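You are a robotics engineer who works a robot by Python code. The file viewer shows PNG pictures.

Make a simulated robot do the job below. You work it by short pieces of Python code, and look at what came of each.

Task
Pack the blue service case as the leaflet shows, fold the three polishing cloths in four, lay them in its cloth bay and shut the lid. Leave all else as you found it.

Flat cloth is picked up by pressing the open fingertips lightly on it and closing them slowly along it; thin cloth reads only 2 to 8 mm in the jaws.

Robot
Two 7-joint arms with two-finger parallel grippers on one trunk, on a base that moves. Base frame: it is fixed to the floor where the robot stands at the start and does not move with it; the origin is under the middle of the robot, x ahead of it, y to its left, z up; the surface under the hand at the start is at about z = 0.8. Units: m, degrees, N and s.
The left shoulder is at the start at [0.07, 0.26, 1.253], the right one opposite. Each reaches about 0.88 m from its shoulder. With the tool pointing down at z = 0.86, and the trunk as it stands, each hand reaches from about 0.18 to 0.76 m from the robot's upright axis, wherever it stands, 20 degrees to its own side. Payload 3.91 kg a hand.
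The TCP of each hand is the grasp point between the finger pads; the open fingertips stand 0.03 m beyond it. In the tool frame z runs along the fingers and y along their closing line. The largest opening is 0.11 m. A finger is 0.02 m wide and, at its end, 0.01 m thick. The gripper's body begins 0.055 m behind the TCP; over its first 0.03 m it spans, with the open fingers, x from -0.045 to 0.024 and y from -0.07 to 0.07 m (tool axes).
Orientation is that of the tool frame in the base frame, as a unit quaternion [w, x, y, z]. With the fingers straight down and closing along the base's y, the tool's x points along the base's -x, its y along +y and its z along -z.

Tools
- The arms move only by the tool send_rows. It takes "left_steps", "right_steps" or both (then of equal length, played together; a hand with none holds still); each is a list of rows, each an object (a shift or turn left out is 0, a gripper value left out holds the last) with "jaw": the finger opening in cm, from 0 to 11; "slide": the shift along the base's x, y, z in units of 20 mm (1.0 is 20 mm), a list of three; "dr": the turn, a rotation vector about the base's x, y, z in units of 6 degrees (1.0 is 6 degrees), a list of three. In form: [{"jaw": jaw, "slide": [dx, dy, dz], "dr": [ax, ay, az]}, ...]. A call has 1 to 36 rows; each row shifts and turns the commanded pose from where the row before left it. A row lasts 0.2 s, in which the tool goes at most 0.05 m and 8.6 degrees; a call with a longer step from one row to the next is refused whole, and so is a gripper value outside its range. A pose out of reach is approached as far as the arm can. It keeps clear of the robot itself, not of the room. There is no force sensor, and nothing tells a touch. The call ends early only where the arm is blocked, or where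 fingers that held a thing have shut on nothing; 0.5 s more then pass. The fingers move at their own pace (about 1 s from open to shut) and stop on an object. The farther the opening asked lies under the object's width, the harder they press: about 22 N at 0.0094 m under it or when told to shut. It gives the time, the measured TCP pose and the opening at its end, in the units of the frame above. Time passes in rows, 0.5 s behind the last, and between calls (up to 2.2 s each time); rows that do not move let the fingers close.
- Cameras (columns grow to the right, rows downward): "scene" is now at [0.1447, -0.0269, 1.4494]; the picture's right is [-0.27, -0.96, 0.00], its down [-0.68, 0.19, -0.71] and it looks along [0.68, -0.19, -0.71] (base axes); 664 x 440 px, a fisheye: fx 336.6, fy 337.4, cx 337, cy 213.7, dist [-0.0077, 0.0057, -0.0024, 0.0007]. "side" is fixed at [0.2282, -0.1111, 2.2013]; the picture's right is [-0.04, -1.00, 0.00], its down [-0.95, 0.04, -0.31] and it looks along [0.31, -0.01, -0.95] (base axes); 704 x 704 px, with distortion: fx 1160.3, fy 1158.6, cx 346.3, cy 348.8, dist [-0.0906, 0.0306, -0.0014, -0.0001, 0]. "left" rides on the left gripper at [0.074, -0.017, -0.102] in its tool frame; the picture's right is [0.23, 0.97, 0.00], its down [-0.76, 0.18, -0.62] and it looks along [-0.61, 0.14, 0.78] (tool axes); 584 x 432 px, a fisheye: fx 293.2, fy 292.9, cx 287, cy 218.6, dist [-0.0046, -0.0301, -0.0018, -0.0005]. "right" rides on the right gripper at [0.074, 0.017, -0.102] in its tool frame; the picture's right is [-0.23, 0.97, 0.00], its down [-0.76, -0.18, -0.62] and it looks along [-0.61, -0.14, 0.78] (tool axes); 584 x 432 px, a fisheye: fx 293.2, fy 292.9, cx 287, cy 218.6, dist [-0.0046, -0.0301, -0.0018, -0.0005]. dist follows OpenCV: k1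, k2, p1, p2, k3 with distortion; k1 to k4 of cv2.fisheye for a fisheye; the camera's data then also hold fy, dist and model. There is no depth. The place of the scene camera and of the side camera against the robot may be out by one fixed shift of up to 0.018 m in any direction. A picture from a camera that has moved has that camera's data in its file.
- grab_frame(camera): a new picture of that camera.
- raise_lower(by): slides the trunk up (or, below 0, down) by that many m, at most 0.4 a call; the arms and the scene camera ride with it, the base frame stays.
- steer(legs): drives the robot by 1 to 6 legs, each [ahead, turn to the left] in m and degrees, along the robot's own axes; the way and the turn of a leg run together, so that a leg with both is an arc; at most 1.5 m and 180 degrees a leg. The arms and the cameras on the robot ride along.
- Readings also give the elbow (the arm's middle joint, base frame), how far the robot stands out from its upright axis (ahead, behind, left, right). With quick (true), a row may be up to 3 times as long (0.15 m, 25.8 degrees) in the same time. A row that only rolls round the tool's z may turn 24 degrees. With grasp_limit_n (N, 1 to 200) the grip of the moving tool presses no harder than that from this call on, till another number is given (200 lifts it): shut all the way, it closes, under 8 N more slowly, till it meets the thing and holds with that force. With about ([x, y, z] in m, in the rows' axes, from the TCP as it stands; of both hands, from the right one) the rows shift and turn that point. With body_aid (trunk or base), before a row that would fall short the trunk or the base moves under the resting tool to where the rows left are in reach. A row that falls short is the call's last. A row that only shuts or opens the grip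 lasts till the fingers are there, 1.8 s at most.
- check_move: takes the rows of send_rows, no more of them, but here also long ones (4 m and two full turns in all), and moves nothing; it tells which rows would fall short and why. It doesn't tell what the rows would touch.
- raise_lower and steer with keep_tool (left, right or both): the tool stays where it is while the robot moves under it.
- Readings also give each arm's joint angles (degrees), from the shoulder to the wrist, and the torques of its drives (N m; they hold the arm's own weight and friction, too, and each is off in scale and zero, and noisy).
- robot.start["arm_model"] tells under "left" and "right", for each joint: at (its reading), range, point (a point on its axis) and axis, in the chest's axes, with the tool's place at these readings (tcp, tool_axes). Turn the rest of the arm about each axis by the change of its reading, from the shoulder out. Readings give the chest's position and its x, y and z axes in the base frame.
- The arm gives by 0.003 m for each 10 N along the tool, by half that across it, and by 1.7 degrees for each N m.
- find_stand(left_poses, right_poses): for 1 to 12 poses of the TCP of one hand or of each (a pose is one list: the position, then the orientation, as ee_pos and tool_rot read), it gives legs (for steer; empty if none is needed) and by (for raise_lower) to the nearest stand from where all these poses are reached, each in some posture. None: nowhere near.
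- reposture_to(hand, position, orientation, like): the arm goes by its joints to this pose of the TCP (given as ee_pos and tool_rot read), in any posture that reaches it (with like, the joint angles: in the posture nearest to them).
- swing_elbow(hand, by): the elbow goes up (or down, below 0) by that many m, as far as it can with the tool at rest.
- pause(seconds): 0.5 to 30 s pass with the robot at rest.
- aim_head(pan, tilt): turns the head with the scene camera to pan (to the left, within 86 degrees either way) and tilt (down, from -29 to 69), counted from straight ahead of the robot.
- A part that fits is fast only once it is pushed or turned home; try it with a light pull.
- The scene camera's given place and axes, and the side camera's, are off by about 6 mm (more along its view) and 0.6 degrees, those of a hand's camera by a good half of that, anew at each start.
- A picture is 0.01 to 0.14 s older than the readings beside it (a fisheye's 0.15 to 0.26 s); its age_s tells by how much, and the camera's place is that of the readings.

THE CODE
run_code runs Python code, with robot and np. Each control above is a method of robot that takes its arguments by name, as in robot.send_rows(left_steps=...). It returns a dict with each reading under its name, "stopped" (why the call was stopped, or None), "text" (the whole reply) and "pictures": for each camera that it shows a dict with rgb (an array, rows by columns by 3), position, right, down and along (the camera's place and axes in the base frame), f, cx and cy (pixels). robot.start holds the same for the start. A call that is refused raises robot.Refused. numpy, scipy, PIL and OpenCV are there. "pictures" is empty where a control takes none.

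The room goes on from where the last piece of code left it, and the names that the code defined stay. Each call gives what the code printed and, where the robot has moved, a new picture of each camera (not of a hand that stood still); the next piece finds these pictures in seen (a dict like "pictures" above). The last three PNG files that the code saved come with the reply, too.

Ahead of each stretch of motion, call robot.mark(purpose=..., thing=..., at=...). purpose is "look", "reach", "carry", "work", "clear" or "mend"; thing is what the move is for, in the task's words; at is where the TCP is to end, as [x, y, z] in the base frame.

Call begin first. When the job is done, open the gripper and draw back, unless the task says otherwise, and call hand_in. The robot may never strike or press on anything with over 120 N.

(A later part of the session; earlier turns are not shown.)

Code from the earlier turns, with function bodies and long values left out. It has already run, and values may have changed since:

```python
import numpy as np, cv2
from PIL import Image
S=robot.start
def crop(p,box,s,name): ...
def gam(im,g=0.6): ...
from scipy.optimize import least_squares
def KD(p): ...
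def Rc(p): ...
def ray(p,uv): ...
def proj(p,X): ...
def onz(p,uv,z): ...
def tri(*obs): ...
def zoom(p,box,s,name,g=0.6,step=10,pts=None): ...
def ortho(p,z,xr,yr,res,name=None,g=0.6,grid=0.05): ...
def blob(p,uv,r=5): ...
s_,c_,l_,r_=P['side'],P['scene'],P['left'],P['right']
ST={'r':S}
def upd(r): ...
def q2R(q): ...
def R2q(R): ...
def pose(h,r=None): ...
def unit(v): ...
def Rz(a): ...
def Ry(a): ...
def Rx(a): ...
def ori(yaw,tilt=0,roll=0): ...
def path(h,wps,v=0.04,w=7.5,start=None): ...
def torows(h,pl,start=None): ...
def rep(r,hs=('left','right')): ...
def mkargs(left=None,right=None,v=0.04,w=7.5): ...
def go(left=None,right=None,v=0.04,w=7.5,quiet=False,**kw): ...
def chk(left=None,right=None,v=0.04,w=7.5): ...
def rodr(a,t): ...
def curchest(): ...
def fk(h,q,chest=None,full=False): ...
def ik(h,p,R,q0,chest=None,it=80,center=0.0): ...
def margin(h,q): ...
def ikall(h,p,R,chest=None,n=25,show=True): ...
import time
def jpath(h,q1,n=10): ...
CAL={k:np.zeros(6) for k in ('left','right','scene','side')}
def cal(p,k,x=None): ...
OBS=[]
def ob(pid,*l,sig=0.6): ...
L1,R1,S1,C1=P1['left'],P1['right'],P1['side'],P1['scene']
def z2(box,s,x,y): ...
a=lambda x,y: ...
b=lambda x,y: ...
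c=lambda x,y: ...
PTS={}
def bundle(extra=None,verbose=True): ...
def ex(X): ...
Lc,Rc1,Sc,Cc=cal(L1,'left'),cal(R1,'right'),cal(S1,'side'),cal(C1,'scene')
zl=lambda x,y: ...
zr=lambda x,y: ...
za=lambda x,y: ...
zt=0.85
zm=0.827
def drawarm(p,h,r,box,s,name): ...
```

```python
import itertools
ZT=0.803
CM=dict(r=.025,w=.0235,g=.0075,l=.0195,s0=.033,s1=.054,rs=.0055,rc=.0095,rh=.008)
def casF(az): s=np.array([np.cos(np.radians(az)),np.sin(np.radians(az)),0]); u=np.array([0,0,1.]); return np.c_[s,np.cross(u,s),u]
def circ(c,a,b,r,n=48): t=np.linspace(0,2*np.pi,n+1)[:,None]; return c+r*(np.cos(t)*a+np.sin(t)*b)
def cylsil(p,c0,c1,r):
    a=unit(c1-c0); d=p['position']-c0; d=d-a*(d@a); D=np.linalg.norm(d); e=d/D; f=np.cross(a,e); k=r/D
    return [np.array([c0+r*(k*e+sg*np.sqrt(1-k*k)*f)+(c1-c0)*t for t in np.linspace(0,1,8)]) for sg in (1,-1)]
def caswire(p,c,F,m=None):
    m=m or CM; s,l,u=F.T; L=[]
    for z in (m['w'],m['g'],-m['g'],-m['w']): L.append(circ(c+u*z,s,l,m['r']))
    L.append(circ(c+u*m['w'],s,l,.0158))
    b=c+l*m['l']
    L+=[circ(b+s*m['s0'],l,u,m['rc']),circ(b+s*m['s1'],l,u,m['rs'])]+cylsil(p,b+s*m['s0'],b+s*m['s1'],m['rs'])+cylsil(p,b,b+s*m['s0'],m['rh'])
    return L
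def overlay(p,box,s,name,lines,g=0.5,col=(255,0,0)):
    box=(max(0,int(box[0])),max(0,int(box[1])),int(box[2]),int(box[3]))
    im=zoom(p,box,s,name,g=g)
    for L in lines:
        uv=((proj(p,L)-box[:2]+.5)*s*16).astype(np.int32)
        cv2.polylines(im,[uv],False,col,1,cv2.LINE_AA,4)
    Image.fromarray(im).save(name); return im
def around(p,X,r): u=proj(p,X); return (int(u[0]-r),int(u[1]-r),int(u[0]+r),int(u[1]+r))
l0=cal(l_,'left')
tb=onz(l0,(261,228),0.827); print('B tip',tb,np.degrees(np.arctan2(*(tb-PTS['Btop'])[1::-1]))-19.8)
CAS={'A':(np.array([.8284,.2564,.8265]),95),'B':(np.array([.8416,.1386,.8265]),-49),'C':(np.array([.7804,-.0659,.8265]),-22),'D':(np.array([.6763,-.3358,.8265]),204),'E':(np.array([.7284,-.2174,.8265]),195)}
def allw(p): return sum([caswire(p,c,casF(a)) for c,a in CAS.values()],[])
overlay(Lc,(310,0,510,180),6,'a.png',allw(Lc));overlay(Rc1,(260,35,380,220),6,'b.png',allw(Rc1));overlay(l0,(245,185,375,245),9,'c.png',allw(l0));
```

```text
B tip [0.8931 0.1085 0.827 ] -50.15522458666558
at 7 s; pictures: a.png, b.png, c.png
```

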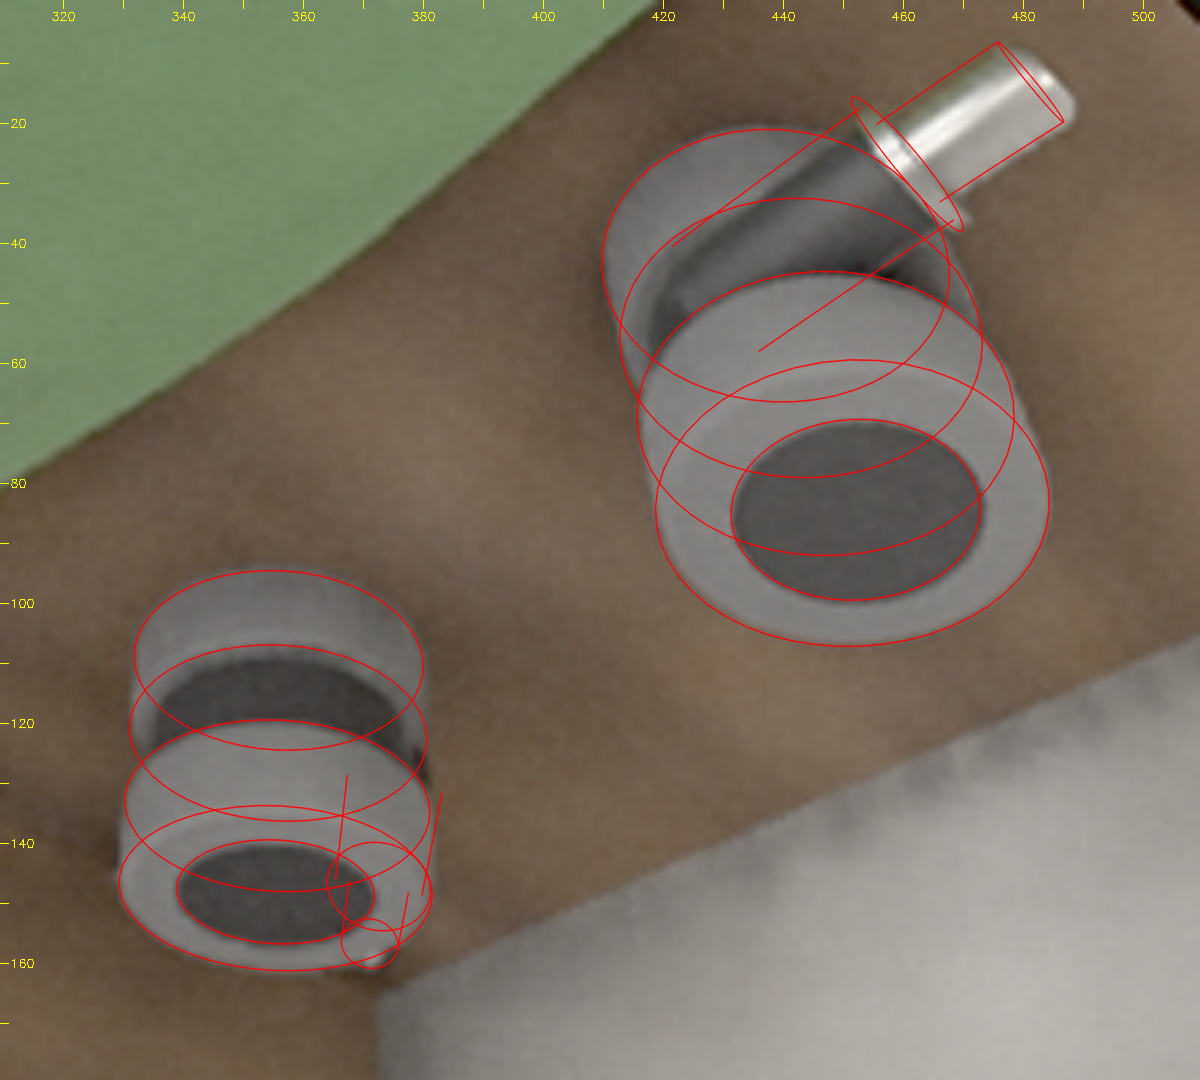

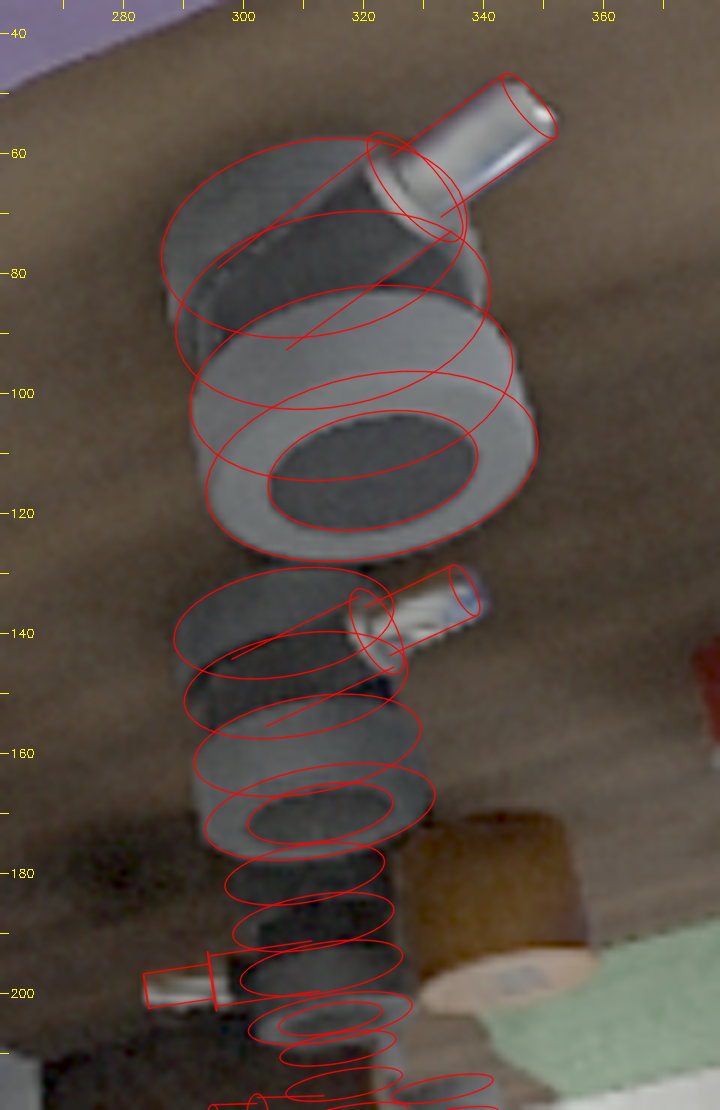

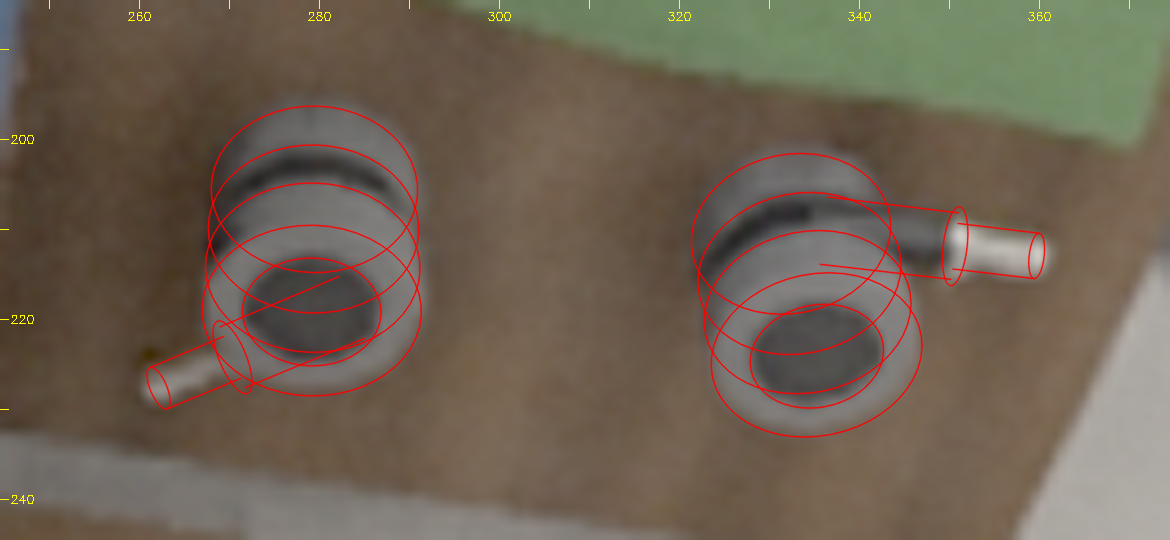

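```python
CM.update(l=.018,s1=.055,rc=.0085,rh=.0075)
def sdbox(X,lo,hi):
    c=(np.array(lo)+hi)/2; h=(np.array(hi)-lo)/2; d=np.abs(X-c)-h
    return np.linalg.norm(np.maximum(d,0),axis=1)+np.minimum(d.max(1),0)
def sdcyl(X,c,r,z0,z1):
    d=np.c_[np.hypot(X[:,0]-c[0],X[:,1]-c[1])-r,np.abs(X[:,2]-(z0+z1)/2)-(z1-z0)/2]
    return np.linalg.norm(np.maximum(d,0),axis=1)+np.minimum(d.max(1),0)
CY=0.8  # case yaw
HG=np.array([0.5405,-0.1275,0.853]); RC=Rz(CY)
ENV={'lid':107.0}
OBJ={'A':((.8284,.2564),.025,.85),'B':((.8416,.1386),.025,.85),'C':((.7804,-.0659),.025,.85),'D':((.6763,-.3358),.025,.85),'E':((.7284,-.2174),.025,.85),
 'wax':((.728,-.048),.028,.846),'cln':((.618,-.018),.018,.885),'oil':((.636,-.133),.013,.885),'paint':((.453,-.433),.021,.846)}
def lidR(a): return RC@Ry(a)
def sdfs(X):
    o={}
    o['table']=sdbox(X,(.235,-1.4,.7),(.94,.355,ZT)); o['wall']=.937-X[:,0]
    o['shelf']=sdbox(X,(.70,-.352,1.078),(.94,.104,1.10))
    Xl=(X-[.71,0,1.10])@Ry(25); o['leaflet']=sdbox(Xl,(0,-.34,0),(.2,.09,.36))
    o['posts']=np.minimum(sdbox(X,(.804,.042,.8),(.94,.064,1.08)),sdbox(X,(.806,-.312,.8),(.94,-.29,1.08)))
    C=(X-HG)@RC
    o['rim']=np.min([sdbox(C,(-.009,-.19,-.05),(-.003,.19,0)),sdbox(C,(-.278,-.19,-.05),(-.272,.19,0)),sdbox(C,(-.278,-.19,-.05),(-.003,-.183,0)),sdbox(C,(-.278,.183,-.05),(-.003,.19,0))],0)
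    o['insert']=np.min([sdbox(C,(-.097,-.19,-.05),(-.003,.19,-.022)),sdbox(C,(-.278,-.19,-.05),(-.003,-.019,-.022)),sdbox(C,(-.278,-.19,-.05),(-.003,.19,-.046))],0)
    L=(X-HG)@lidR(ENV['lid'])
    o['lid']=np.min([sdbox(L,(-.009,-.19,0),(-.003,.19,.052)),sdbox(L,(-.278,-.19,0),(-.272,.19,.052)),sdbox(L,(-.278,-.19,0),(-.003,-.183,.052)),sdbox(L,(-.278,.183,0),(-.003,.19,.052)),sdbox(L,(-.278,-.19,.047),(-.003,.19,.052)),sdbox(L,(-.295,-.04,.003),(-.278,.04,.015))],0)
    for k,(c,r,z) in OBJ.items(): o[k]=sdcyl(X,c,r,ZT,z)
    return o
def boxpts(lo,hi,st=0.008):
    ax=[np.linspace(a,b,max(2,int(np.ceil((b-a)/st))+1)) for a,b in zip(lo,hi)]
    G=np.array(list(itertools.product(*ax))); m=((G==np.array(lo))|(G==np.array(hi))).any(1); return G[m]
_BODY=np.r_[boxpts((-.024,-.056,-.07),(.024,.056,-.055)),boxpts((-.045,-.056,-.115),(.024,.056,-.068))]
_FG=np.r_[boxpts((-.01,0,0),(.01,.01,.03),.005),boxpts((-.011,0,-.055),(.011,.015,0))]
def handpts(h,p,R,gap):
    f=_FG+[0,gap/2,0]; F=np.r_[f,f*[1,-1,1]]
    sg=-1 if h=='left' else 1
    return {'fing':(F@R.T+p,0),'body':(_BODY@R.T+p,0),'cam':(np.array([[.079,sg*.018,-.109],[.05,sg*.01,-.12]])@R.T+p,np.array([.021,.01])),'flange':(np.array([[0,0,-.135]])@R.T+p,.047),'wrist':(np.array([[0,0,-.19]])@R.T+p,.062)}
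def clear(h,p,R,gap,q=None,chest=None,ign=()):
    parts=handpts(h,p,R,gap)
    if q is not None:
        pts=fk(h,q,chest,True)[2]; parts['j5']=(pts[4:5],.068); parts['fore']=(np.linspace(pts[4],pts[3],6)[1:],np.array([.055,.05,.05,.06,.07]))
    out={}
    for nm,(X,r) in parts.items():
        for k,d in sdfs(X).items():
            if k not in ign: out[(nm,k)]=(d-r).min()
    return out
def sim(h,wps,gap=None,chest=None,q0=None,start=None,ign=(),lim=0.02,v=0.015,w=5):
    q=np.array(q0 if q0 is not None else ST['r'][h+'_joint angles'],float); gap=gap if gap is not None else ST['r'][h+'_finger_gap']
    worst={};mm=999;me=0; pl=path(h,wps,v,w,start)
    for i,(p,R,j) in enumerate(pl):
        if j is not None: gap=j/100
        q,e=ik(h,p,R,q,chest,it=14,center=0.08); mm=min(mm,margin(h,q)); me=max(me,e)
        for k,d in clear(h,p,R,gap,q,chest,ign).items():
            if d<worst.get(k,(9,))[0]: worst[k]=(d,i)
    print(h,'n',len(pl),'ikerr %.4f'%me,'margin %.0f'%mm,'qend',q.round(0),'|',', '.join('%s-%s %.0fmm@%d'%(k[0],k[1],d*1000,i) for k,(d,i) in sorted(worst.items(),key=lambda x:x[1][0]) if d<lim))
    return q
def chest_at(dz): c,R=curchest(); return (c+[0,0,dz],R)
def test(h,p,R,gap,dz=0,ign=(),q0=None,lim=0.025):
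    p=np.array(p,float); ch=chest_at(dz); best=None
    for s0 in ([q0] if q0 is not None else [[80,35,-100,70,-50,20,a] for a in (-120,0,120)]):
        q,e=ik(h,p,R,s0,ch,it=90,center=0.3)
        if best is None or (e>1e-3,-margin(h,q))<(best[1]>1e-3,-margin(h,best[0])): best=(q,e)
    q,e=best; c=clear(h,p,R,gap,q,ch,ign)
    print(h,p.round(3),'err %.3f'%e,q.round(0),'m %.0f'%margin(h,q),'|',', '.join('%s-%s %.0f'%(k[0],k[1],d*1000) for k,d in sorted(c.items(),key=lambda x:x[1]) if d<lim)); return q
for dz in (0,-0.1,-0.15):
  print('dz',dz)
  for nm,az,t in (('B',-50,40),('B',-50,45),('B',-35,45),('A',-35,40),('A',-35,45)):
    R=ori(az,t); c=CAS[nm][0]+[0,0,.006]; test('left',c-R[:,2]*.01,R,.075,dz,ign=(nm,))
```

```text
dz 0
left [0.837 0.144 0.84 ] err 0.265 [  73.   11. -146.    3.   65.   68. -171.] m 1 | fing-table 8, body-A 22
left [0.837 0.144 0.84 ] err 0.047 [  69.   -0. -131.    3.    0.   43.  103.] m 1 | fing-table 8, body-A 17
left [0.836 0.143 0.84 ] err 0.027 [  69.   -2. -139.    6.    0.   30.  120.] m 4 | fing-table 8, body-A 16, fing-posts 24
left [0.823 0.26  0.84 ] err 0.245 [  70.   19. -146.    3.   59.   61. -171.] m 1 | fing-table 8
left [0.823 0.26  0.84 ] err 0.017 [  68.    8. -130.    4.    0.   38.  109.] m 2 | fing-table 8
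dz -0.1
left [0.837 0.144 0.84 ] err 0.022 [  78.   -1. -143.    4.    0.   51.  116.] m 2 | fing-table 8, body-A 22
left [0.837 0.144 0.84 ] err 0.017 [  77.    1. -137.    6.    0.   48.  110.] m 4 | fing-table 8, body-A 17
left [0.836 0.143 0.84 ] err 0.000 [  80.    3. -109.   18.  -27.   22.   89.] m 16 | fing-table 8, body-A 16, fing-posts 24
left [0.823 0.26  0.84 ] err 0.000 [  82.   13. -112.   20.  -31.   30.   85.] m 18 | fing-table 8
left [0.823 0.26  0.84 ] err 0.000 [ 79.  17. -92.  25. -37.  19.  70.] m 23 | fing-table 8
dz -0.15
left [0.837 0.144 0.84 ] err 0.012 [  82.   -1. -145.    4.    0.   54.  118.] m 2 | fing-table 8, body-A 22
left [0.837 0.144 0.84 ] err 0.003 [  84.    3. -139.   14.    0.   46.  114.] m 8 | fing-table 8, body-A 17
left [0.836 0.143 0.84 ] err 0.000 [ 83.   7. -91.  24. -40.  12.  77.] m 22 | fing-table 8, body-A 16, fing-posts 24
left [0.823 0.26  0.84 ] err 0.000 [  86.   16. -101.   24.  -43.   23.   76.] m 22 | fing-table 8
left [0.823 0.26  0.84 ] err 0.000 [ 82.  21. -83.  31. -45.  12.  67.] m 29 | fing-table 8
at 7 s; pictures: none, as the robot has not moved
```

```python
def grasp_from(c,R,back=0.012): return np.array(c)-R[:,2]*back
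for dz in (-0.10,-0.15):
    print('dz',dz); ENV['lid']=107
    R=ori(15,40); test('left',grasp_from([.47,0.0,.861],R),R,.075,dz)
    R=ori(-35,40); test('left',grasp_from([.35,-0.09,.837],R),R,.075,dz)
    R=ori(180,-45); test('right',grasp_from([.47,0.0,.855],R),R,.075,dz)
    R=ori(270,-45); test('right',grasp_from([.35,-0.09,.831],R),R,.075,dz)
    R=ori(90,45); test('right',grasp_from([.492,0.012,.864],R),R,.05,dz); test('right',grasp_from([.496,-.197,.864],R),R,.05,dz); test('right',grasp_from([.496,-.266,.864],R),R,.05,dz)
    R=ori(180,0); test('right',[.35,-.5,.85],R,.06,dz);test('right',[.316,-.195,.85],R,.06,dz)
    ENV['lid']=12
    for nm,az,t,z in (('D',80,35,.833),('E',60,40,.833),('oil',20,20,.85),('cln',20,20,.85),('wax',10,40,.83),('C',-22,47,.8265)):
        R=ori(180+az,-t); test('right',grasp_from([*OBJ[nm][0],z],R),R,.075,dz,ign=(nm,'wax') if nm=='C' else (nm,))
ENV['lid']=107
```

```text
dz -0.1
left [ 0.463 -0.002  0.87 ] err 0.002 [ 106.  -22. -122.  111.  -83.  -21. -120.] m 1 | fing-rim 4, fing-insert 10
left [ 0.344 -0.086  0.846] err 0.009 [  94.  -22. -115.  126.  -83.  -49. -152.] m 1 | fing-insert 9, fing-table 14, body-rim 20, cam-rim 22, fing-rim 24
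right [0.462 0.    0.863] err 0.000 [ 105.  -22. -126.  118.  -83.  -36.   57.] m 1 | fing-rim 3, fing-insert 4
right [ 0.35  -0.098  0.839] err 0.000 [  60.   48.  -81.  134.  -48.  -13. -110.] m 10 | fing-insert 4, fing-table 8, body-insert 25, body-rim 25
right [0.492 0.004 0.872] err 0.000 [ 74.  27. -83. 104. -49.  -1.  71.] m 35 | fing-rim 2, fing-lid 10, fing-insert 13
right [ 0.496 -0.205  0.872] err 0.000 [ 74.  53. -83. 106. -51.  18.  54.] m 33 | fing-rim 1, fing-lid 9, fing-insert 13, body-lid 17, cam-rim 24
right [ 0.496 -0.274  0.872] err 0.000 [ 75.  60. -85. 101. -53.  25.  45.] m 31 | fing-rim 2, body-lid 7, fing-lid 10, fing-insert 13
right [ 0.35 -0.5   0.85] err 0.000 [  95.   81. -104.  121.  -82.   -4.  -50.] m 2 | fing-table 17
right [ 0.316 -0.195  0.85 ] err 0.007 [ 117.    9. -146.  143.  -35.  -16.   21.] m 1 | fing-insert -11, fing-table 17
right [ 0.675 -0.343  0.843] err 0.000 [  91.   34. -121.   49.  -42.   48. -137.] m 26 | fing-table 10
right [ 0.725 -0.224  0.842] err 0.000 [  82.   30.  -97.   57.  -42.   21. -116.] m 42 | fing-table 10, j5-shelf 13, body-D 23
right [ 0.632 -0.134  0.861] err 0.000 [  93.   21. -103.   86.  -64.  -11.  -46.] m 20 | body-lid 6
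right [ 0.614 -0.019  0.861] err 0.000 [  93.    5. -105.   80.  -65.  -11.  -35.] m 19 | body-lid 2, fing-lid 23
right [ 0.72  -0.049  0.839] err 0.000 [ 74.  10. -80.  67. -53. -42. -64.] m 31 | body-cln -11, body-oil -0, fing-C 6, fing-table 7, flange-cln 19
right [ 0.772 -0.063  0.835] err 0.000 [ 69.  -4. -69.  42. -36. -65. -69.] m 19 | fing-table 4, flange-cln 15, wrist-cln 18, fore-lid 24
dz -0.15
left [ 0.463 -0.002  0.87 ] err 0.000 [ 116.  -22. -120.  115.  -78.  -14. -120.] m 1 | fing-rim 4, fing-insert 10
left [ 0.344 -0.086  0.846] err 0.008 [ 103.  -22. -109.  131.  -83.  -41. -148.] m 1 | fing-insert 9, fing-table 14, body-rim 20, cam-rim 22, fing-rim 24
right [0.462 0.    0.863] err 0.000 [ 116.  -22. -124.  123.  -77.  -29.   57.] m 1 | fing-rim 3, fing-insert 4
right [ 0.35  -0.098  0.839] err 0.000 [  71.   48.  -83.  139.  -49.  -10. -100.] m 5 | fing-insert 4, fing-table 8, body-insert 25, body-rim 25
right [0.492 0.004 0.872] err 0.000 [ 81.  27. -84. 107. -50.   2.  78.] m 34 | fing-rim 2, fing-lid 10, fing-insert 13
right [ 0.496 -0.205  0.872] err 0.000 [ 81.  55. -84. 109. -53.  21.  59.] m 31 | fing-rim 1, fing-lid 9, fing-insert 13, body-lid 17, cam-rim 24
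right [ 0.496 -0.274  0.872] err 0.000 [ 83.  61. -87. 104. -55.  28.  50.] m 29 | fing-rim 2, body-lid 7, fing-lid 10, fing-insert 13
right [ 0.35 -0.5   0.85] err 0.000 [ 128.   79. -132.  124.  -83.    3.  -48.] m 1 | fing-table 17
right [ 0.316 -0.195  0.85 ] err 0.020 [ 128.    9. -146.  143.  -32.   -5.   20.] m 1 | fing-insert -11, fing-table 17
right [ 0.675 -0.343  0.843] err 0.000 [  96.   36. -120.   53.  -46.   49. -136.] m 27 | fing-table 10
right [ 0.725 -0.224  0.842] err 0.000 [  87.   32.  -96.   61.  -46.   21. -114.] m 38 | fing-table 10, j5-shelf 14, body-D 23
right [ 0.632 -0.134  0.861] err 0.000 [ 100.   20. -106.   88.  -64.   -5.  -42.] m 20 | body-lid 6
right [ 0.614 -0.019  0.861] err 0.000 [ 101.    5. -107.   82.  -65.   -4.  -32.] m 19 | body-lid 2, fing-lid 23
right [ 0.72  -0.049  0.839] err 0.000 [ 82.  10. -86.  70. -59. -36. -53.] m 25 | body-cln -11, body-oil -0, fing-C 6, fing-table 7, flange-cln 19
right [ 0.772 -0.063  0.835] err 0.000 [ 72.  -3. -64.  45. -46. -69. -64.] m 20 | fore-lid 1, fing-table 4, flange-cln 15, wrist-cln 18
at 7 s; pictures: none, as the robot has not moved
```

```python
def feas(h,p,R,dz,seeds=None):
    ch=chest_at(dz); best=-99
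    for s0 in seeds or [[80,35,-100,90,-50,10,a] for a in (-110,0,110)]:
        q,e=ik(h,np.array(p,float),R,s0,ch,it=50,center=0.3)
        if e<1e-3: best=max(best,margin(h,q))
        if best>15: break
    return best
t0=time.time()
for dz in (0,0.1):
  for c in ([.47,0.0,.858],[.36,-0.03,.834]):
    print('dz',dz,c)
    azs=(-180,-160,-135,-90,-45,-20,0,15,30,45)
    print('  az   ',azs)
    print('  left ',[int(feas('left',grasp_from(c,ori(a,42)),ori(a,42),dz)) for a in azs])
    azs=(0,15,30,45,90,135,150,165,180)
    print('  az   ',azs)
    print('  right',[int(feas('right',grasp_from(c,ori(180+a,-45)),ori(180+a,-45),dz)) for a in azs])
print(time.time()-t0)
```

```text
dz 0 [0.47, 0.0, 0.858]
  az    (-180, -160, -135, -90, -45, -20, 0, 15, 30, 45)
  left  [-99, 14, 25, 32, 29, 29, 15, 5, -99, -99]
  az    (0, 15, 30, 45, 90, 135, 150, 165, 180)
  right [1, 28, 28, 28, 44, 24, 9, 5, -99]
dz 0 [0.36, -0.03, 0.834]
  az    (-180, -160, -135, -90, -45, -20, 0, 15, 30, 45)
  left  [10, 22, 27, 30, 20, 19, 4, -99, -99, -99]
  az    (0, 15, 30, 45, 90, 135, 150, 165, 180)
  right [3, 16, 15, 15, 26, 22, 14, 6, 6]
dz 0.1 [0.47, 0.0, 0.858]
  az    (-180, -160, -135, -90, -45, -20, 0, 15, 30, 45)
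  left  [-99, -99, 24, 35, 43, 40, 30, 19, 12, 6]
  az    (0, 15, 30, 45, 90, 135, 150, 165, 180)
  right [29, 37, 42, 43, 40, 14, 1, -99, -99]
dz 0.1 [0.36, -0.03, 0.834]
  az    (-180, -160, -135, -90, -45, -20, 0, 15, 30, 45)
  left  [1, 16, 26, 40, 36, 15, 18, 10, 4, -99]
  az    (0, 15, 30, 45, 90, 135, 150, 165, 180)
  right [17, 22, 25, 32, 34, 15, 9, 6, 8]
1.4105913639068604
at 7 s; pictures: none, as the robot has not moved
```

```python
dz=-0.14; ch=chest_at(dz)
RA=ori(-35,42); gA=grasp_from(CAS['A'][0]+[0,0,.004],RA,.01)
RA2=ori(-62,42); cA2=np.array([.36,-.075,.807+.0235]); gA2=grasp_from(cA2+[0,0,.004],RA2,.01)
q,e=ik('left',*pose('left'),ST['r']['left_joint angles'],ch,center=.2)
w1=[(gA-RA[:,2]*.05+[0,0,.02],RA,8),(gA,RA,8,.02)]
q1=sim('left',w1,chest=ch,q0=q,ign=('A',))
w2=[(gA+[-.03,0,.06],RA),([.60,.21,.94],RA),([.42,.10,.95],ori(-55,42)),(gA2+[0,0,.07],RA2),(gA2+[0,0,.002],RA2)]
q2=sim('left',w2,gap=.05,chest=ch,q0=q1,start=(gA,RA),ign=('A',))
RB=ori(-38,44); gB=grasp_from(CAS['B'][0]+[0,0,.004],RB,.01)
w3=[(gA2+[0,0,.07],RA2,7.5),([.42,.10,.95],ori(-55,42)),([.60,.21,.94],RB),(gB-RB[:,2]*.06+[0,0,.02],RB),(gB,RB)]
q3=sim('left',w3,chest=ch,q0=q2,start=(gA2,RA2),ign=('A','B'))
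qr,e=ik('right',*pose('right'),ST['r']['right_joint angles'],ch,center=.2); print(qr,e,{k:round(v,3) for k,v in clear('right',*pose('right'),.11,qr,ch).items() if v<.04})
```

```text
left n 12 ikerr 0.0000 margin 22 qend [ 83.  17. -92.  24. -44.  19.  70.] | fing-table 6mm@11
left n 52 ikerr 0.0014 margin 1 qend [  91.    3. -106.  133.  -54.  -47.  144.] | cam-rim 2mm@51, fing-insert 8mm@51, fing-table 12mm@51
left n 54 ikerr 0.0014 margin 1 qend [  84.    4. -106.   18.  -33.   25.   84.] | fing-table 6mm@53, cam-rim 13mm@0, fing-insert 20mm@0
[ 106.0314   34.7988 -135.6905   35.8655  -49.9955   72.1176   38.8309] 7.606076875557771e-06 {}
at 7 s; pictures: none, as the robot has not moved
```

```python
RA=ori(-35,38); gA=grasp_from(CAS['A'][0]+[0,0,.005],RA,.01)
for az,c in ((-55,[.385,-.02]),(-70,[.385,-.02]),(-80,[.385,-.015])):
    RA2=ori(az,38); cA2=np.array([*c,.807+.0235]); gA2=grasp_from(cA2+[0,0,.005],RA2,.01)
    w1=[(gA-RA[:,2]*.05+[0,0,.02],RA,8),(gA,RA,8,.02)]
    q1=sim('left',w1,chest=ch,q0=q,ign=('A',))
    w2=[(gA+[-.03,0,.06],RA),([.60,.21,.94],ori(-45,38)),([.42,.10,.95],RA2),(gA2+[0,0,.07],RA2),(gA2+[0,0,.002],RA2)]
    q2=sim('left',w2,gap=.07,chest=ch,q0=q1,start=(gA,RA),ign=('A',))
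print(tri((Sc,(370,538)),(Cc,z2((350,260),7,10,400))))
zoom(C1,(240,305,380,430),7,'a.png');zoom(r_,(300,0,450,140),7,'b.png');
```

```text
left n 12 ikerr 0.0001 margin 17 qend [  86.   12. -110.   19.  -40.   30.   81.] | fing-table 7mm@11
left n 48 ikerr 0.0001 margin 1 qend [  96.    8. -110.  136.  -55.  -44.  152.] | fing-insert 8mm@47, fing-table 13mm@47, cam-rim 16mm@47, fing-rim 20mm@47
left n 12 ikerr 0.0001 margin 17 qend [  86.   12. -110.   19.  -40.   30.   81.] | fing-table 7mm@11
left n 48 ikerr 0.0000 margin 6 qend [ 86.  19. -99. 132. -53. -33. 122.] | fing-insert 8mm@47, fing-table 13mm@47
left n 12 ikerr 0.0001 margin 17 qend [  86.   12. -110.   19.  -40.   30.   81.] | fing-table 7mm@11
left n 48 ikerr 0.0000 margin 9 qend [ 83.  23. -94. 130. -52. -24. 106.] | fing-insert 9mm@47, fing-table 13mm@47
(array([ 0.4429, -0.1473,  0.8191]), [array([-0.9, -0.4]), array([0.6, 0.1])])
at 7 s; pictures: a.png, b.png
```

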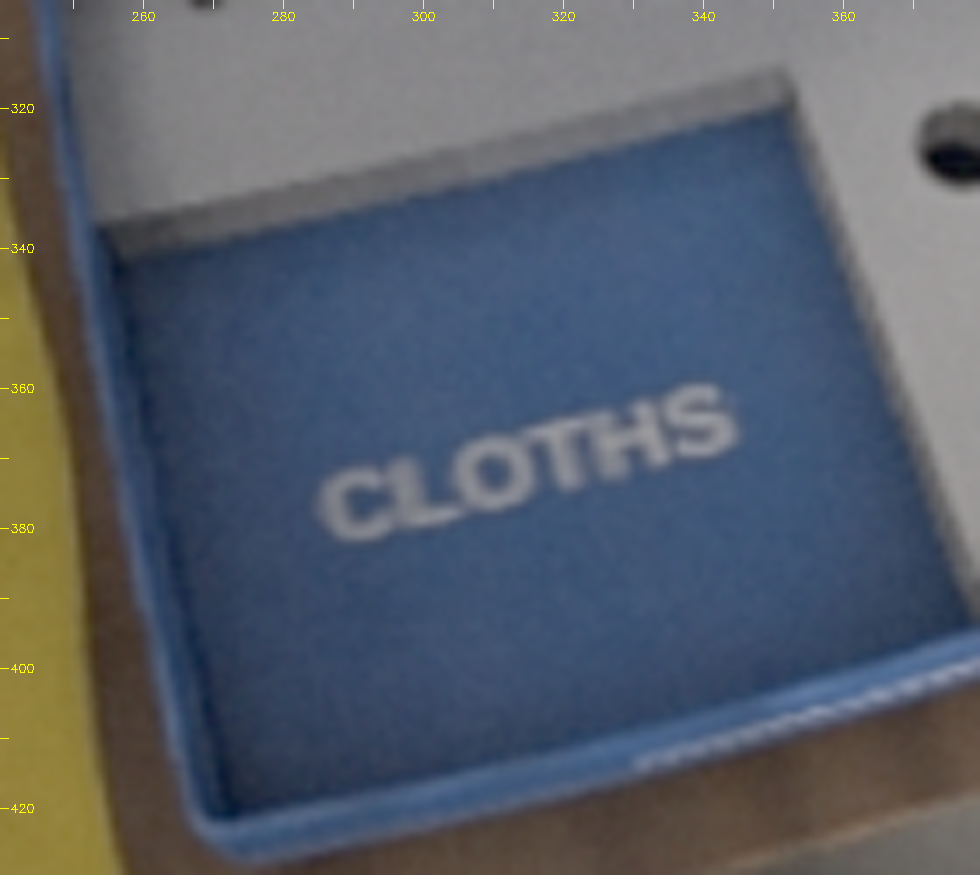

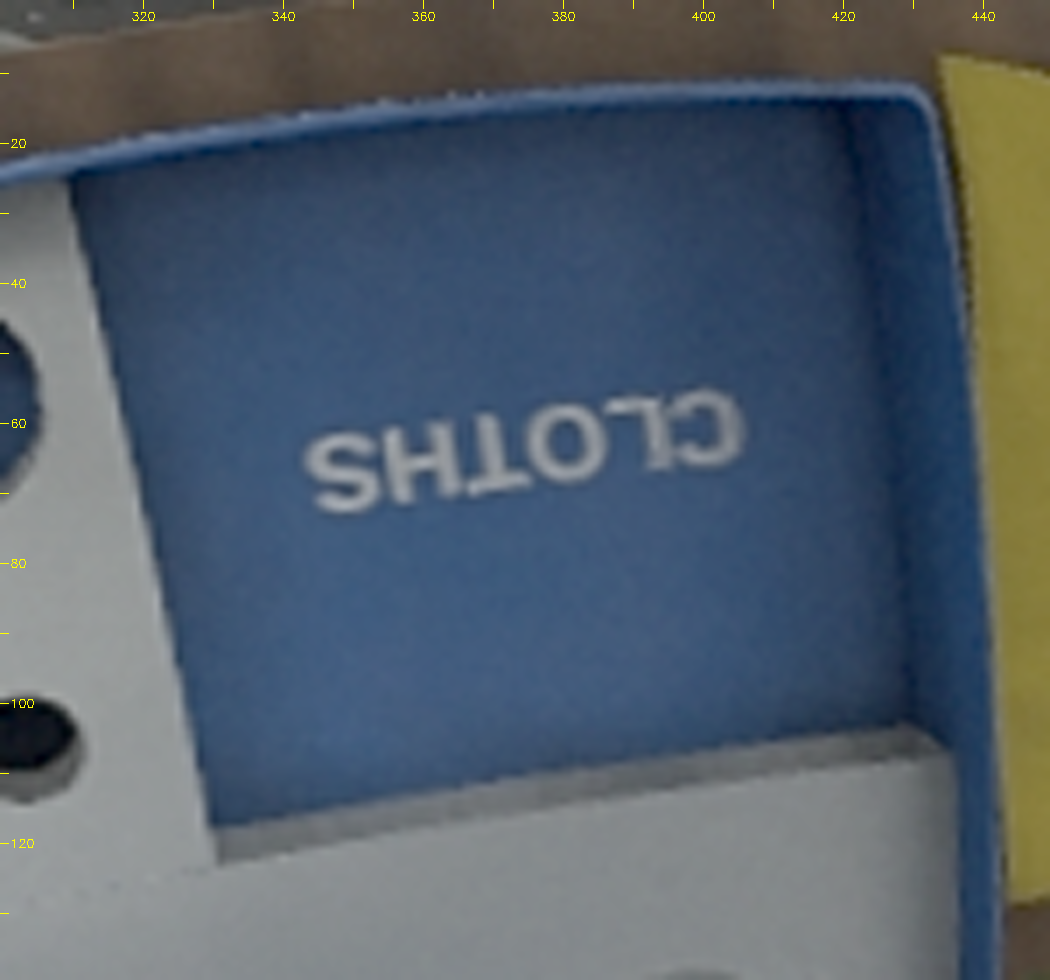

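```python
r0=cal(r_,'right')
pa=lambda x,y:z2((240,305),7,x,y); pb=lambda x,y:z2((300,0),7,x,y)
print('top',tri((Cc,pa(785,66)),(r0,pb(217,865)),(Sc,(369.5,534.7))))
print('bot',tri((Cc,pa(790,108)),(r0,pb(212,830)),(Sc,(369.5,537.7))))
print('O',tri((Cc,pa(497,480)),(r0,pb(566,445)),(Sc,(279.3,620))))
for p_,t_,b_ in ((Cc,pa(450,150),pa(452,190)),(r0,pb(560,803),pb(557,770))):
    T=onz(p_,t_,.8307); d=ray(p_,b_); print(T,p_['position']+d*(T[0]-p_['position'][0])/d[0])
robot.mark(purpose='reach',thing='caster (leftmost)',at=gA.tolist())
r=upd(robot.raise_lower(by=-0.14,keep_tool='both')); rep(r)
c=chk(left=w1)
if not any('short' in k for k in c): r=go(left=w1[:1])
```

```text
top (array([ 0.4451, -0.1478,  0.8279]), [array([-0. , -0.1]), array([ 0. , -0.2]), array([ 0.1, -0.1])])
bot (array([ 0.4435, -0.1478,  0.8058]), [array([-0.9, -0.6]), array([-1., -0.]), array([-0.2,  1.1])])
O (array([ 0.3531, -0.0376,  0.8007]), [array([-0.4, -0.5]), array([-0.4, -0.8]), array([ 0.1, -0.3])])
[ 0.442  -0.0479  0.8307] [ 0.442  -0.0464  0.8041]
[ 0.4424 -0.058   0.8307] [ 0.4424 -0.0514  0.8057]
left [0.7394 0.21   0.9604] z [ 0.192 -0.54  -0.819] y [ 0.94   0.341 -0.004] gap 0.1102 q [107.2, 21.4, -127.0, 52.8, -34.4, 47.6, 76.9] elbow [0.4211, 0.375, 1.202]
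right [ 0.6803 -0.4402  0.9601] z [ 0.156  0.597 -0.787] y [-0.967  0.255  0.002] gap 0.1102 q [104.6, 32.8, -135.2, 31.0, -55.9, 74.2, 33.1] elbow [0.395, -0.447, 1.175]
t 9.7 chest [0.0004, -0.0001, 1.1128]
9 every row is in reach
left [0.7983 0.2783 0.8989] z [ 0.511 -0.351 -0.784] y [0.572 0.82  0.005] gap 0.0799 q [97.5, 25.6, -116.9, 49.7, -34.9, 21.5, 95.3] elbow [0.422, 0.399, 1.145]
t 11.4 chest [-0.0, 0.0001, 1.1131]
at 11 s; pictures: scene, left, side
```

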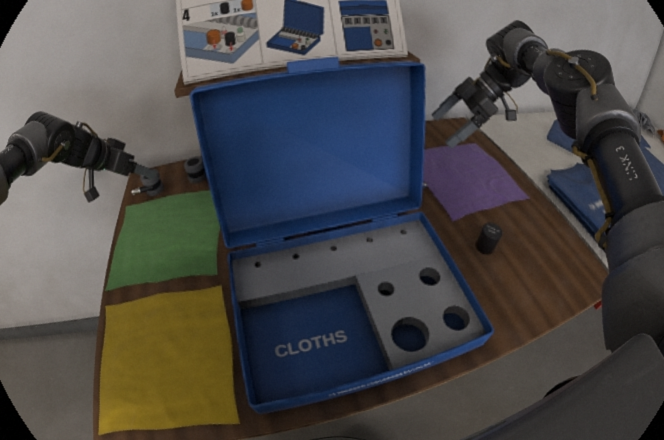

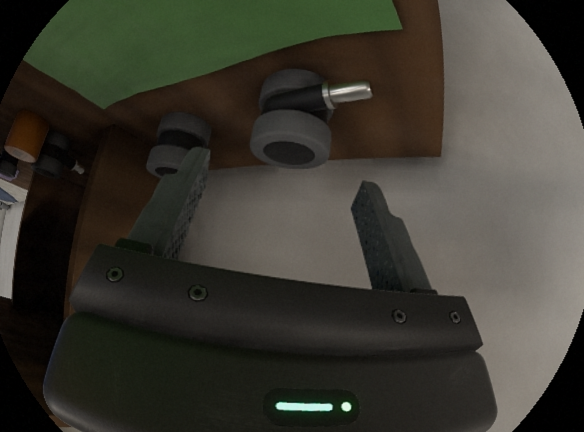

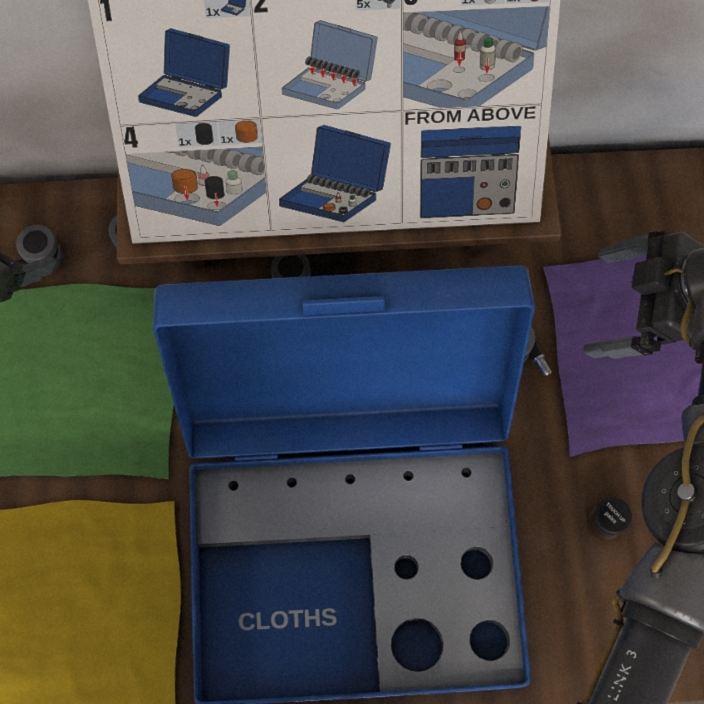

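```python
P2=dict(seen); L2=cal(P2['left'],'left')
overlay(L2,(130,55,390,195),5,'a.png',allw(L2));
zoom(P2['side'],(0,200,140,310),7,'b.png');
```

```text
at 11 s; pictures: a.png, b.png
```

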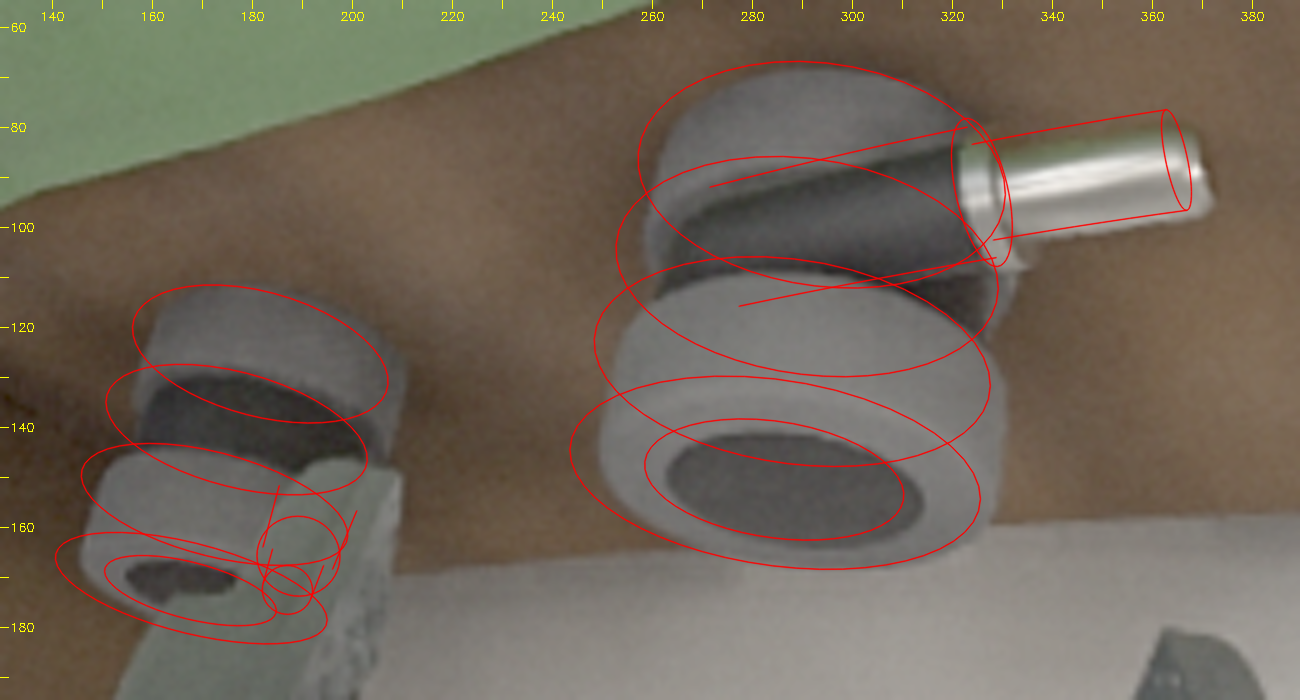

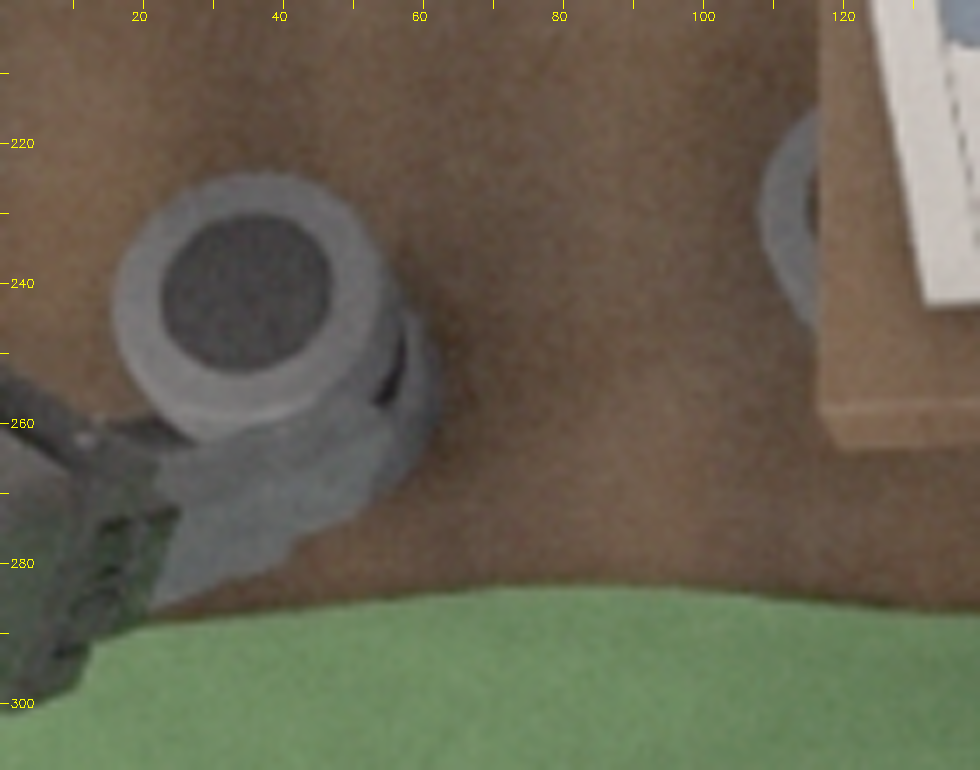

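```python
def grab(k):
    r=robot.grab_frame(camera=k); upd(r); return r['pictures'][k]
Lg=grab('left'); print(Lg['position'],P2['left']['position'],ST['r']['left_ee_pos'],ST['r']['t'])
def hub(p,uv,r,dark=True):
    im=cv2.GaussianBlur(p['rgb'].astype(np.float32).mean(2),(0,0),0.8); x,y=int(uv[0]),int(uv[1])
    x0,y0=max(0,x-r),max(0,y-r); w=cv2.resize(im[y0:y+r+1,x0:x+r+1],None,fx=4,fy=4,interpolation=cv2.INTER_CUBIC)
    c=w[(y-y0)*4-3:(y-y0)*4+7,(x-x0)*4-3:(x-x0)*4+7].mean()
    n,lab=cv2.connectedComponents((w<c*1.3+2).astype(np.uint8)); m=(lab==lab[(y-y0)*4+2,(x-x0)*4+2]).astype(np.uint8)
    cs=max(cv2.findContours(m,cv2.RETR_EXTERNAL,cv2.CHAIN_APPROX_NONE)[0],key=len)[:,0]
    return (cs+.5)/4-.5+[x0,y0]
def ctr(p,cs,z):
    X=onz(p,cs,z)[:,:2]; A=np.c_[2*X,np.ones(len(X))]; s=np.linalg.lstsq(A,(X**2).sum(1),rcond=None)[0]; r=np.sqrt(s[2]+s[0]**2+s[1]**2)
    return np.r_[s[:2],z],r,np.std(np.linalg.norm(X-s[:2],axis=1))
for nm,p_,k,uv,rr in (('old',P2['left'],'left',(288,152),32),('new',Lg,'left',(288,152),32),('L1',L1,'left',(452,85),28),('side',P2['side'],'side',(35,241),17),('L1B',L1,'left',(355,148),22)):
    pc=cal(p_,k); c_3,r_3,sd=ctr(pc,hub(p_,uv,rr),.85); print(nm,c_3,r_3,sd,proj(pc,c_3))
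```

```text
[0.6897 0.3339 0.9324] [0.6897 0.3339 0.9324] [0.7983, 0.2783, 0.8989] 11.4
old [0.8314 0.258  0.85  ] 0.015142300271223222 0.0002873911573413721 [288.4704 153.2153]
new [0.8313 0.258  0.85  ] 0.01503957084998301 0.00031054854713313243 [288.4558 153.182 ]
L1 [0.8292 0.2564 0.85  ] 0.015489182521191788 0.0001565387202706769 [452.9575  85.7475]
side [0.8293 0.2561 0.85  ] 0.014990602216442828 0.00018389136718197836 [ 34.913  241.0484]
L1B [0.8425 0.1377 0.85  ] 0.014549905611612735 0.00032170468383705347 [355.45   149.1649]
at 11 s; pictures: none, as the robot has not moved
```

```python
OBS[:]=[o for o in OBS if not (o[2] in('Atop','Btop') and o[1] is L1)]
ob('Atop',('left',Lg,(288.46,153.2)),('left',L1,(452.96,85.75)),('side',P2['side'],(34.9,241.05)),sig=0.5)
ob('Btop',('left',L1,(355.45,149.16)),sig=.5)
C2=P2['scene']
for i in range(5): ob('h%d'%i,('scene',C2,blob(C2,proj(cal(C2,'scene'),PTS['h%d'%i]),4)),sig=.45)
ob('gFR',('left',Lg,(104,107)),sig=1); ob('gFL',('left',Lg,(402,29)),sig=1); ob('tblBL',('left',Lg,(441.5,156)),sig=1)
ob('bayT',('scene',C1,pa(785,66)),('right',r_,pb(217,865)),('side',S1,(369.5,534.7)),sig=.6)
bundle(ex)
```

```text
left [-1.2 -5.1 -4.4] [-0.39  0.61  0.19] sd [1.4 2.1 1. ] [0.15 0.16 0.18]
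right [-0.7 -0.1 -3.8] [ 0.04  0.12 -0.3 ] sd [1.7 1.9 2. ] [0.16 0.18 0.21]
scene [6.  9.4 1.1] [ 0.03 -0.19 -0.48] sd [2.3 3.  2.4] [0.21 0.19 0.15]
side [6.9 2.7 4.7] [-0.15 -0.2   0.14] sd [5.1 6.4 4.3] [0.25 0.21 0.19]
Atip [0.8014 0.3137 0.828 ] [3.3 1.3 4.1] []
Atop [0.8283 0.2601 0.8489] [1.5 1.1 1.6] [('le', [0.2, 1.1])]
Btop [0.8419 0.1413 0.849 ] [1.3 1.4 1.6] []
Ctip [ 0.8404 -0.0675  0.8261] [1.5 3.  2. ] []
Ctop [ 0.7803 -0.0648  0.849 ] [1.1 1.3 1.5] [('ri', [2.1, 0.2])]
Dtip [ 0.6348 -0.3772  0.8258] [1.4 1.7 1.9] []
bayT [ 0.4429 -0.1484  0.8265] [1.5 1.  4. ] []
caseNR [ 0.263  -0.3193  0.8449] [2.  2.4 6.8] []
gFL [0.7829 0.3362 0.8027] [2.1 1.3 2.4] []
gFR [0.7771 0.0878 0.8028] [1.2 1.6 2. ] [('le', [-2.0, 0.7])]
gNR [0.5258 0.0948 0.8023] [1.5 1.3 2.6] []
h0 [0.5081 0.0121 0.8289] [0.9 0.7 1.7] []
h1 [ 0.5093 -0.058   0.8289] [0.9 0.7 1.7] []
h2 [ 0.5106 -0.1277  0.8288] [0.9 0.8 1.7] []
h3 [ 0.5118 -0.1974  0.8289] [1.  1.  1.7] [('ri', [-1.1, 0.2])]
h4 [ 0.5129 -0.2672  0.8287] [1.1 1.1 1.6] []
leaf [0.7101 0.0874 1.0984] [2.8 1.5 3.3] [('si', [1.1, 0.1]), ('le', [0.9, 0.5])]
lidL [0.6164 0.0579 1.1088] [4.3 2.3 7. ] [('si', [-4.1, 0.3]), ('sc', [1.3, 1.6]), ('le', [-1.7, 0.5])]
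pCln [ 0.4042 -0.2721  0.8288] [1.4 1.3 1.7] []
pFL [ 0.7849 -0.3877  0.8047] [2.  2.3 2.5] [('si', [-1.1, 0.3])]
pNL [ 0.5335 -0.3989  0.8025] [2.  2.  2.6] []
pOil [ 0.4028 -0.1895  0.8288] [1.2 1.1 1.7] []
pPnt [ 0.3143 -0.281   0.8288] [1.6 1.4 1.7] []
pWax [ 0.3127 -0.197   0.8288] [1.4 1.3 1.7] []
paint [ 0.452  -0.4357  0.8443] [2.  2.2 3.9] []
shelfL [0.6986 0.1033 1.0912] [2.9 1.4 3.7] []
tblBL [0.9309 0.3608 0.8017] [4.3 1.6 2.6] [('sc', [-0.9, 0.1]), ('le', [1.0, -0.1])]
wax [ 0.7327 -0.046   0.8445] [1.9 5.1 2.4] [('ri', [-1.5, 0.9])]
at 11 s; pictures: none, as the robot has not moved
```

```python
def fingwire(h,r,gap=None):
    p,R=pose(h,r); g=(gap or r[h+'_finger_gap'])/2; L=[]
    for sg in (1,-1):
        for y in (g,g+.01):
            L.append(np.array([[.01,sg*y,-.03],[.01,sg*y,0],[.01,sg*y,.03],[-.01,sg*y,.03],[-.01,sg*y,0],[-.01,sg*y,-.03]])@R.T+p)
    return L
L2=cal(Lg,'left')
a1=overlay(L2,(140,130,240,230),6,'a.png',fingwire('left',ST['r']));a2=overlay(L2,(330,165,430,265),6,'a.png',fingwire('left',ST['r']))
l0=cal(l_,'left');r0=cal(r_,'right')
a3=overlay(l0,(110,130,210,230),6,'a.png',fingwire('left',S));a4=overlay(l0,(350,165,450,265),6,'a.png',fingwire('left',S))
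Image.fromarray(np.vstack([np.hstack([a1,a2]),np.hstack([a3,a4])])).save('a.png')
a3=overlay(r0,(125,165,225,265),6,'b.png',fingwire('right',S));a4=overlay(r0,(365,125,465,225),6,'b.png',fingwire('right',S))
Image.fromarray(np.hstack([a3,a4])).save('b.png')
```

```text
at 11 s; pictures: a.png, b.png
```

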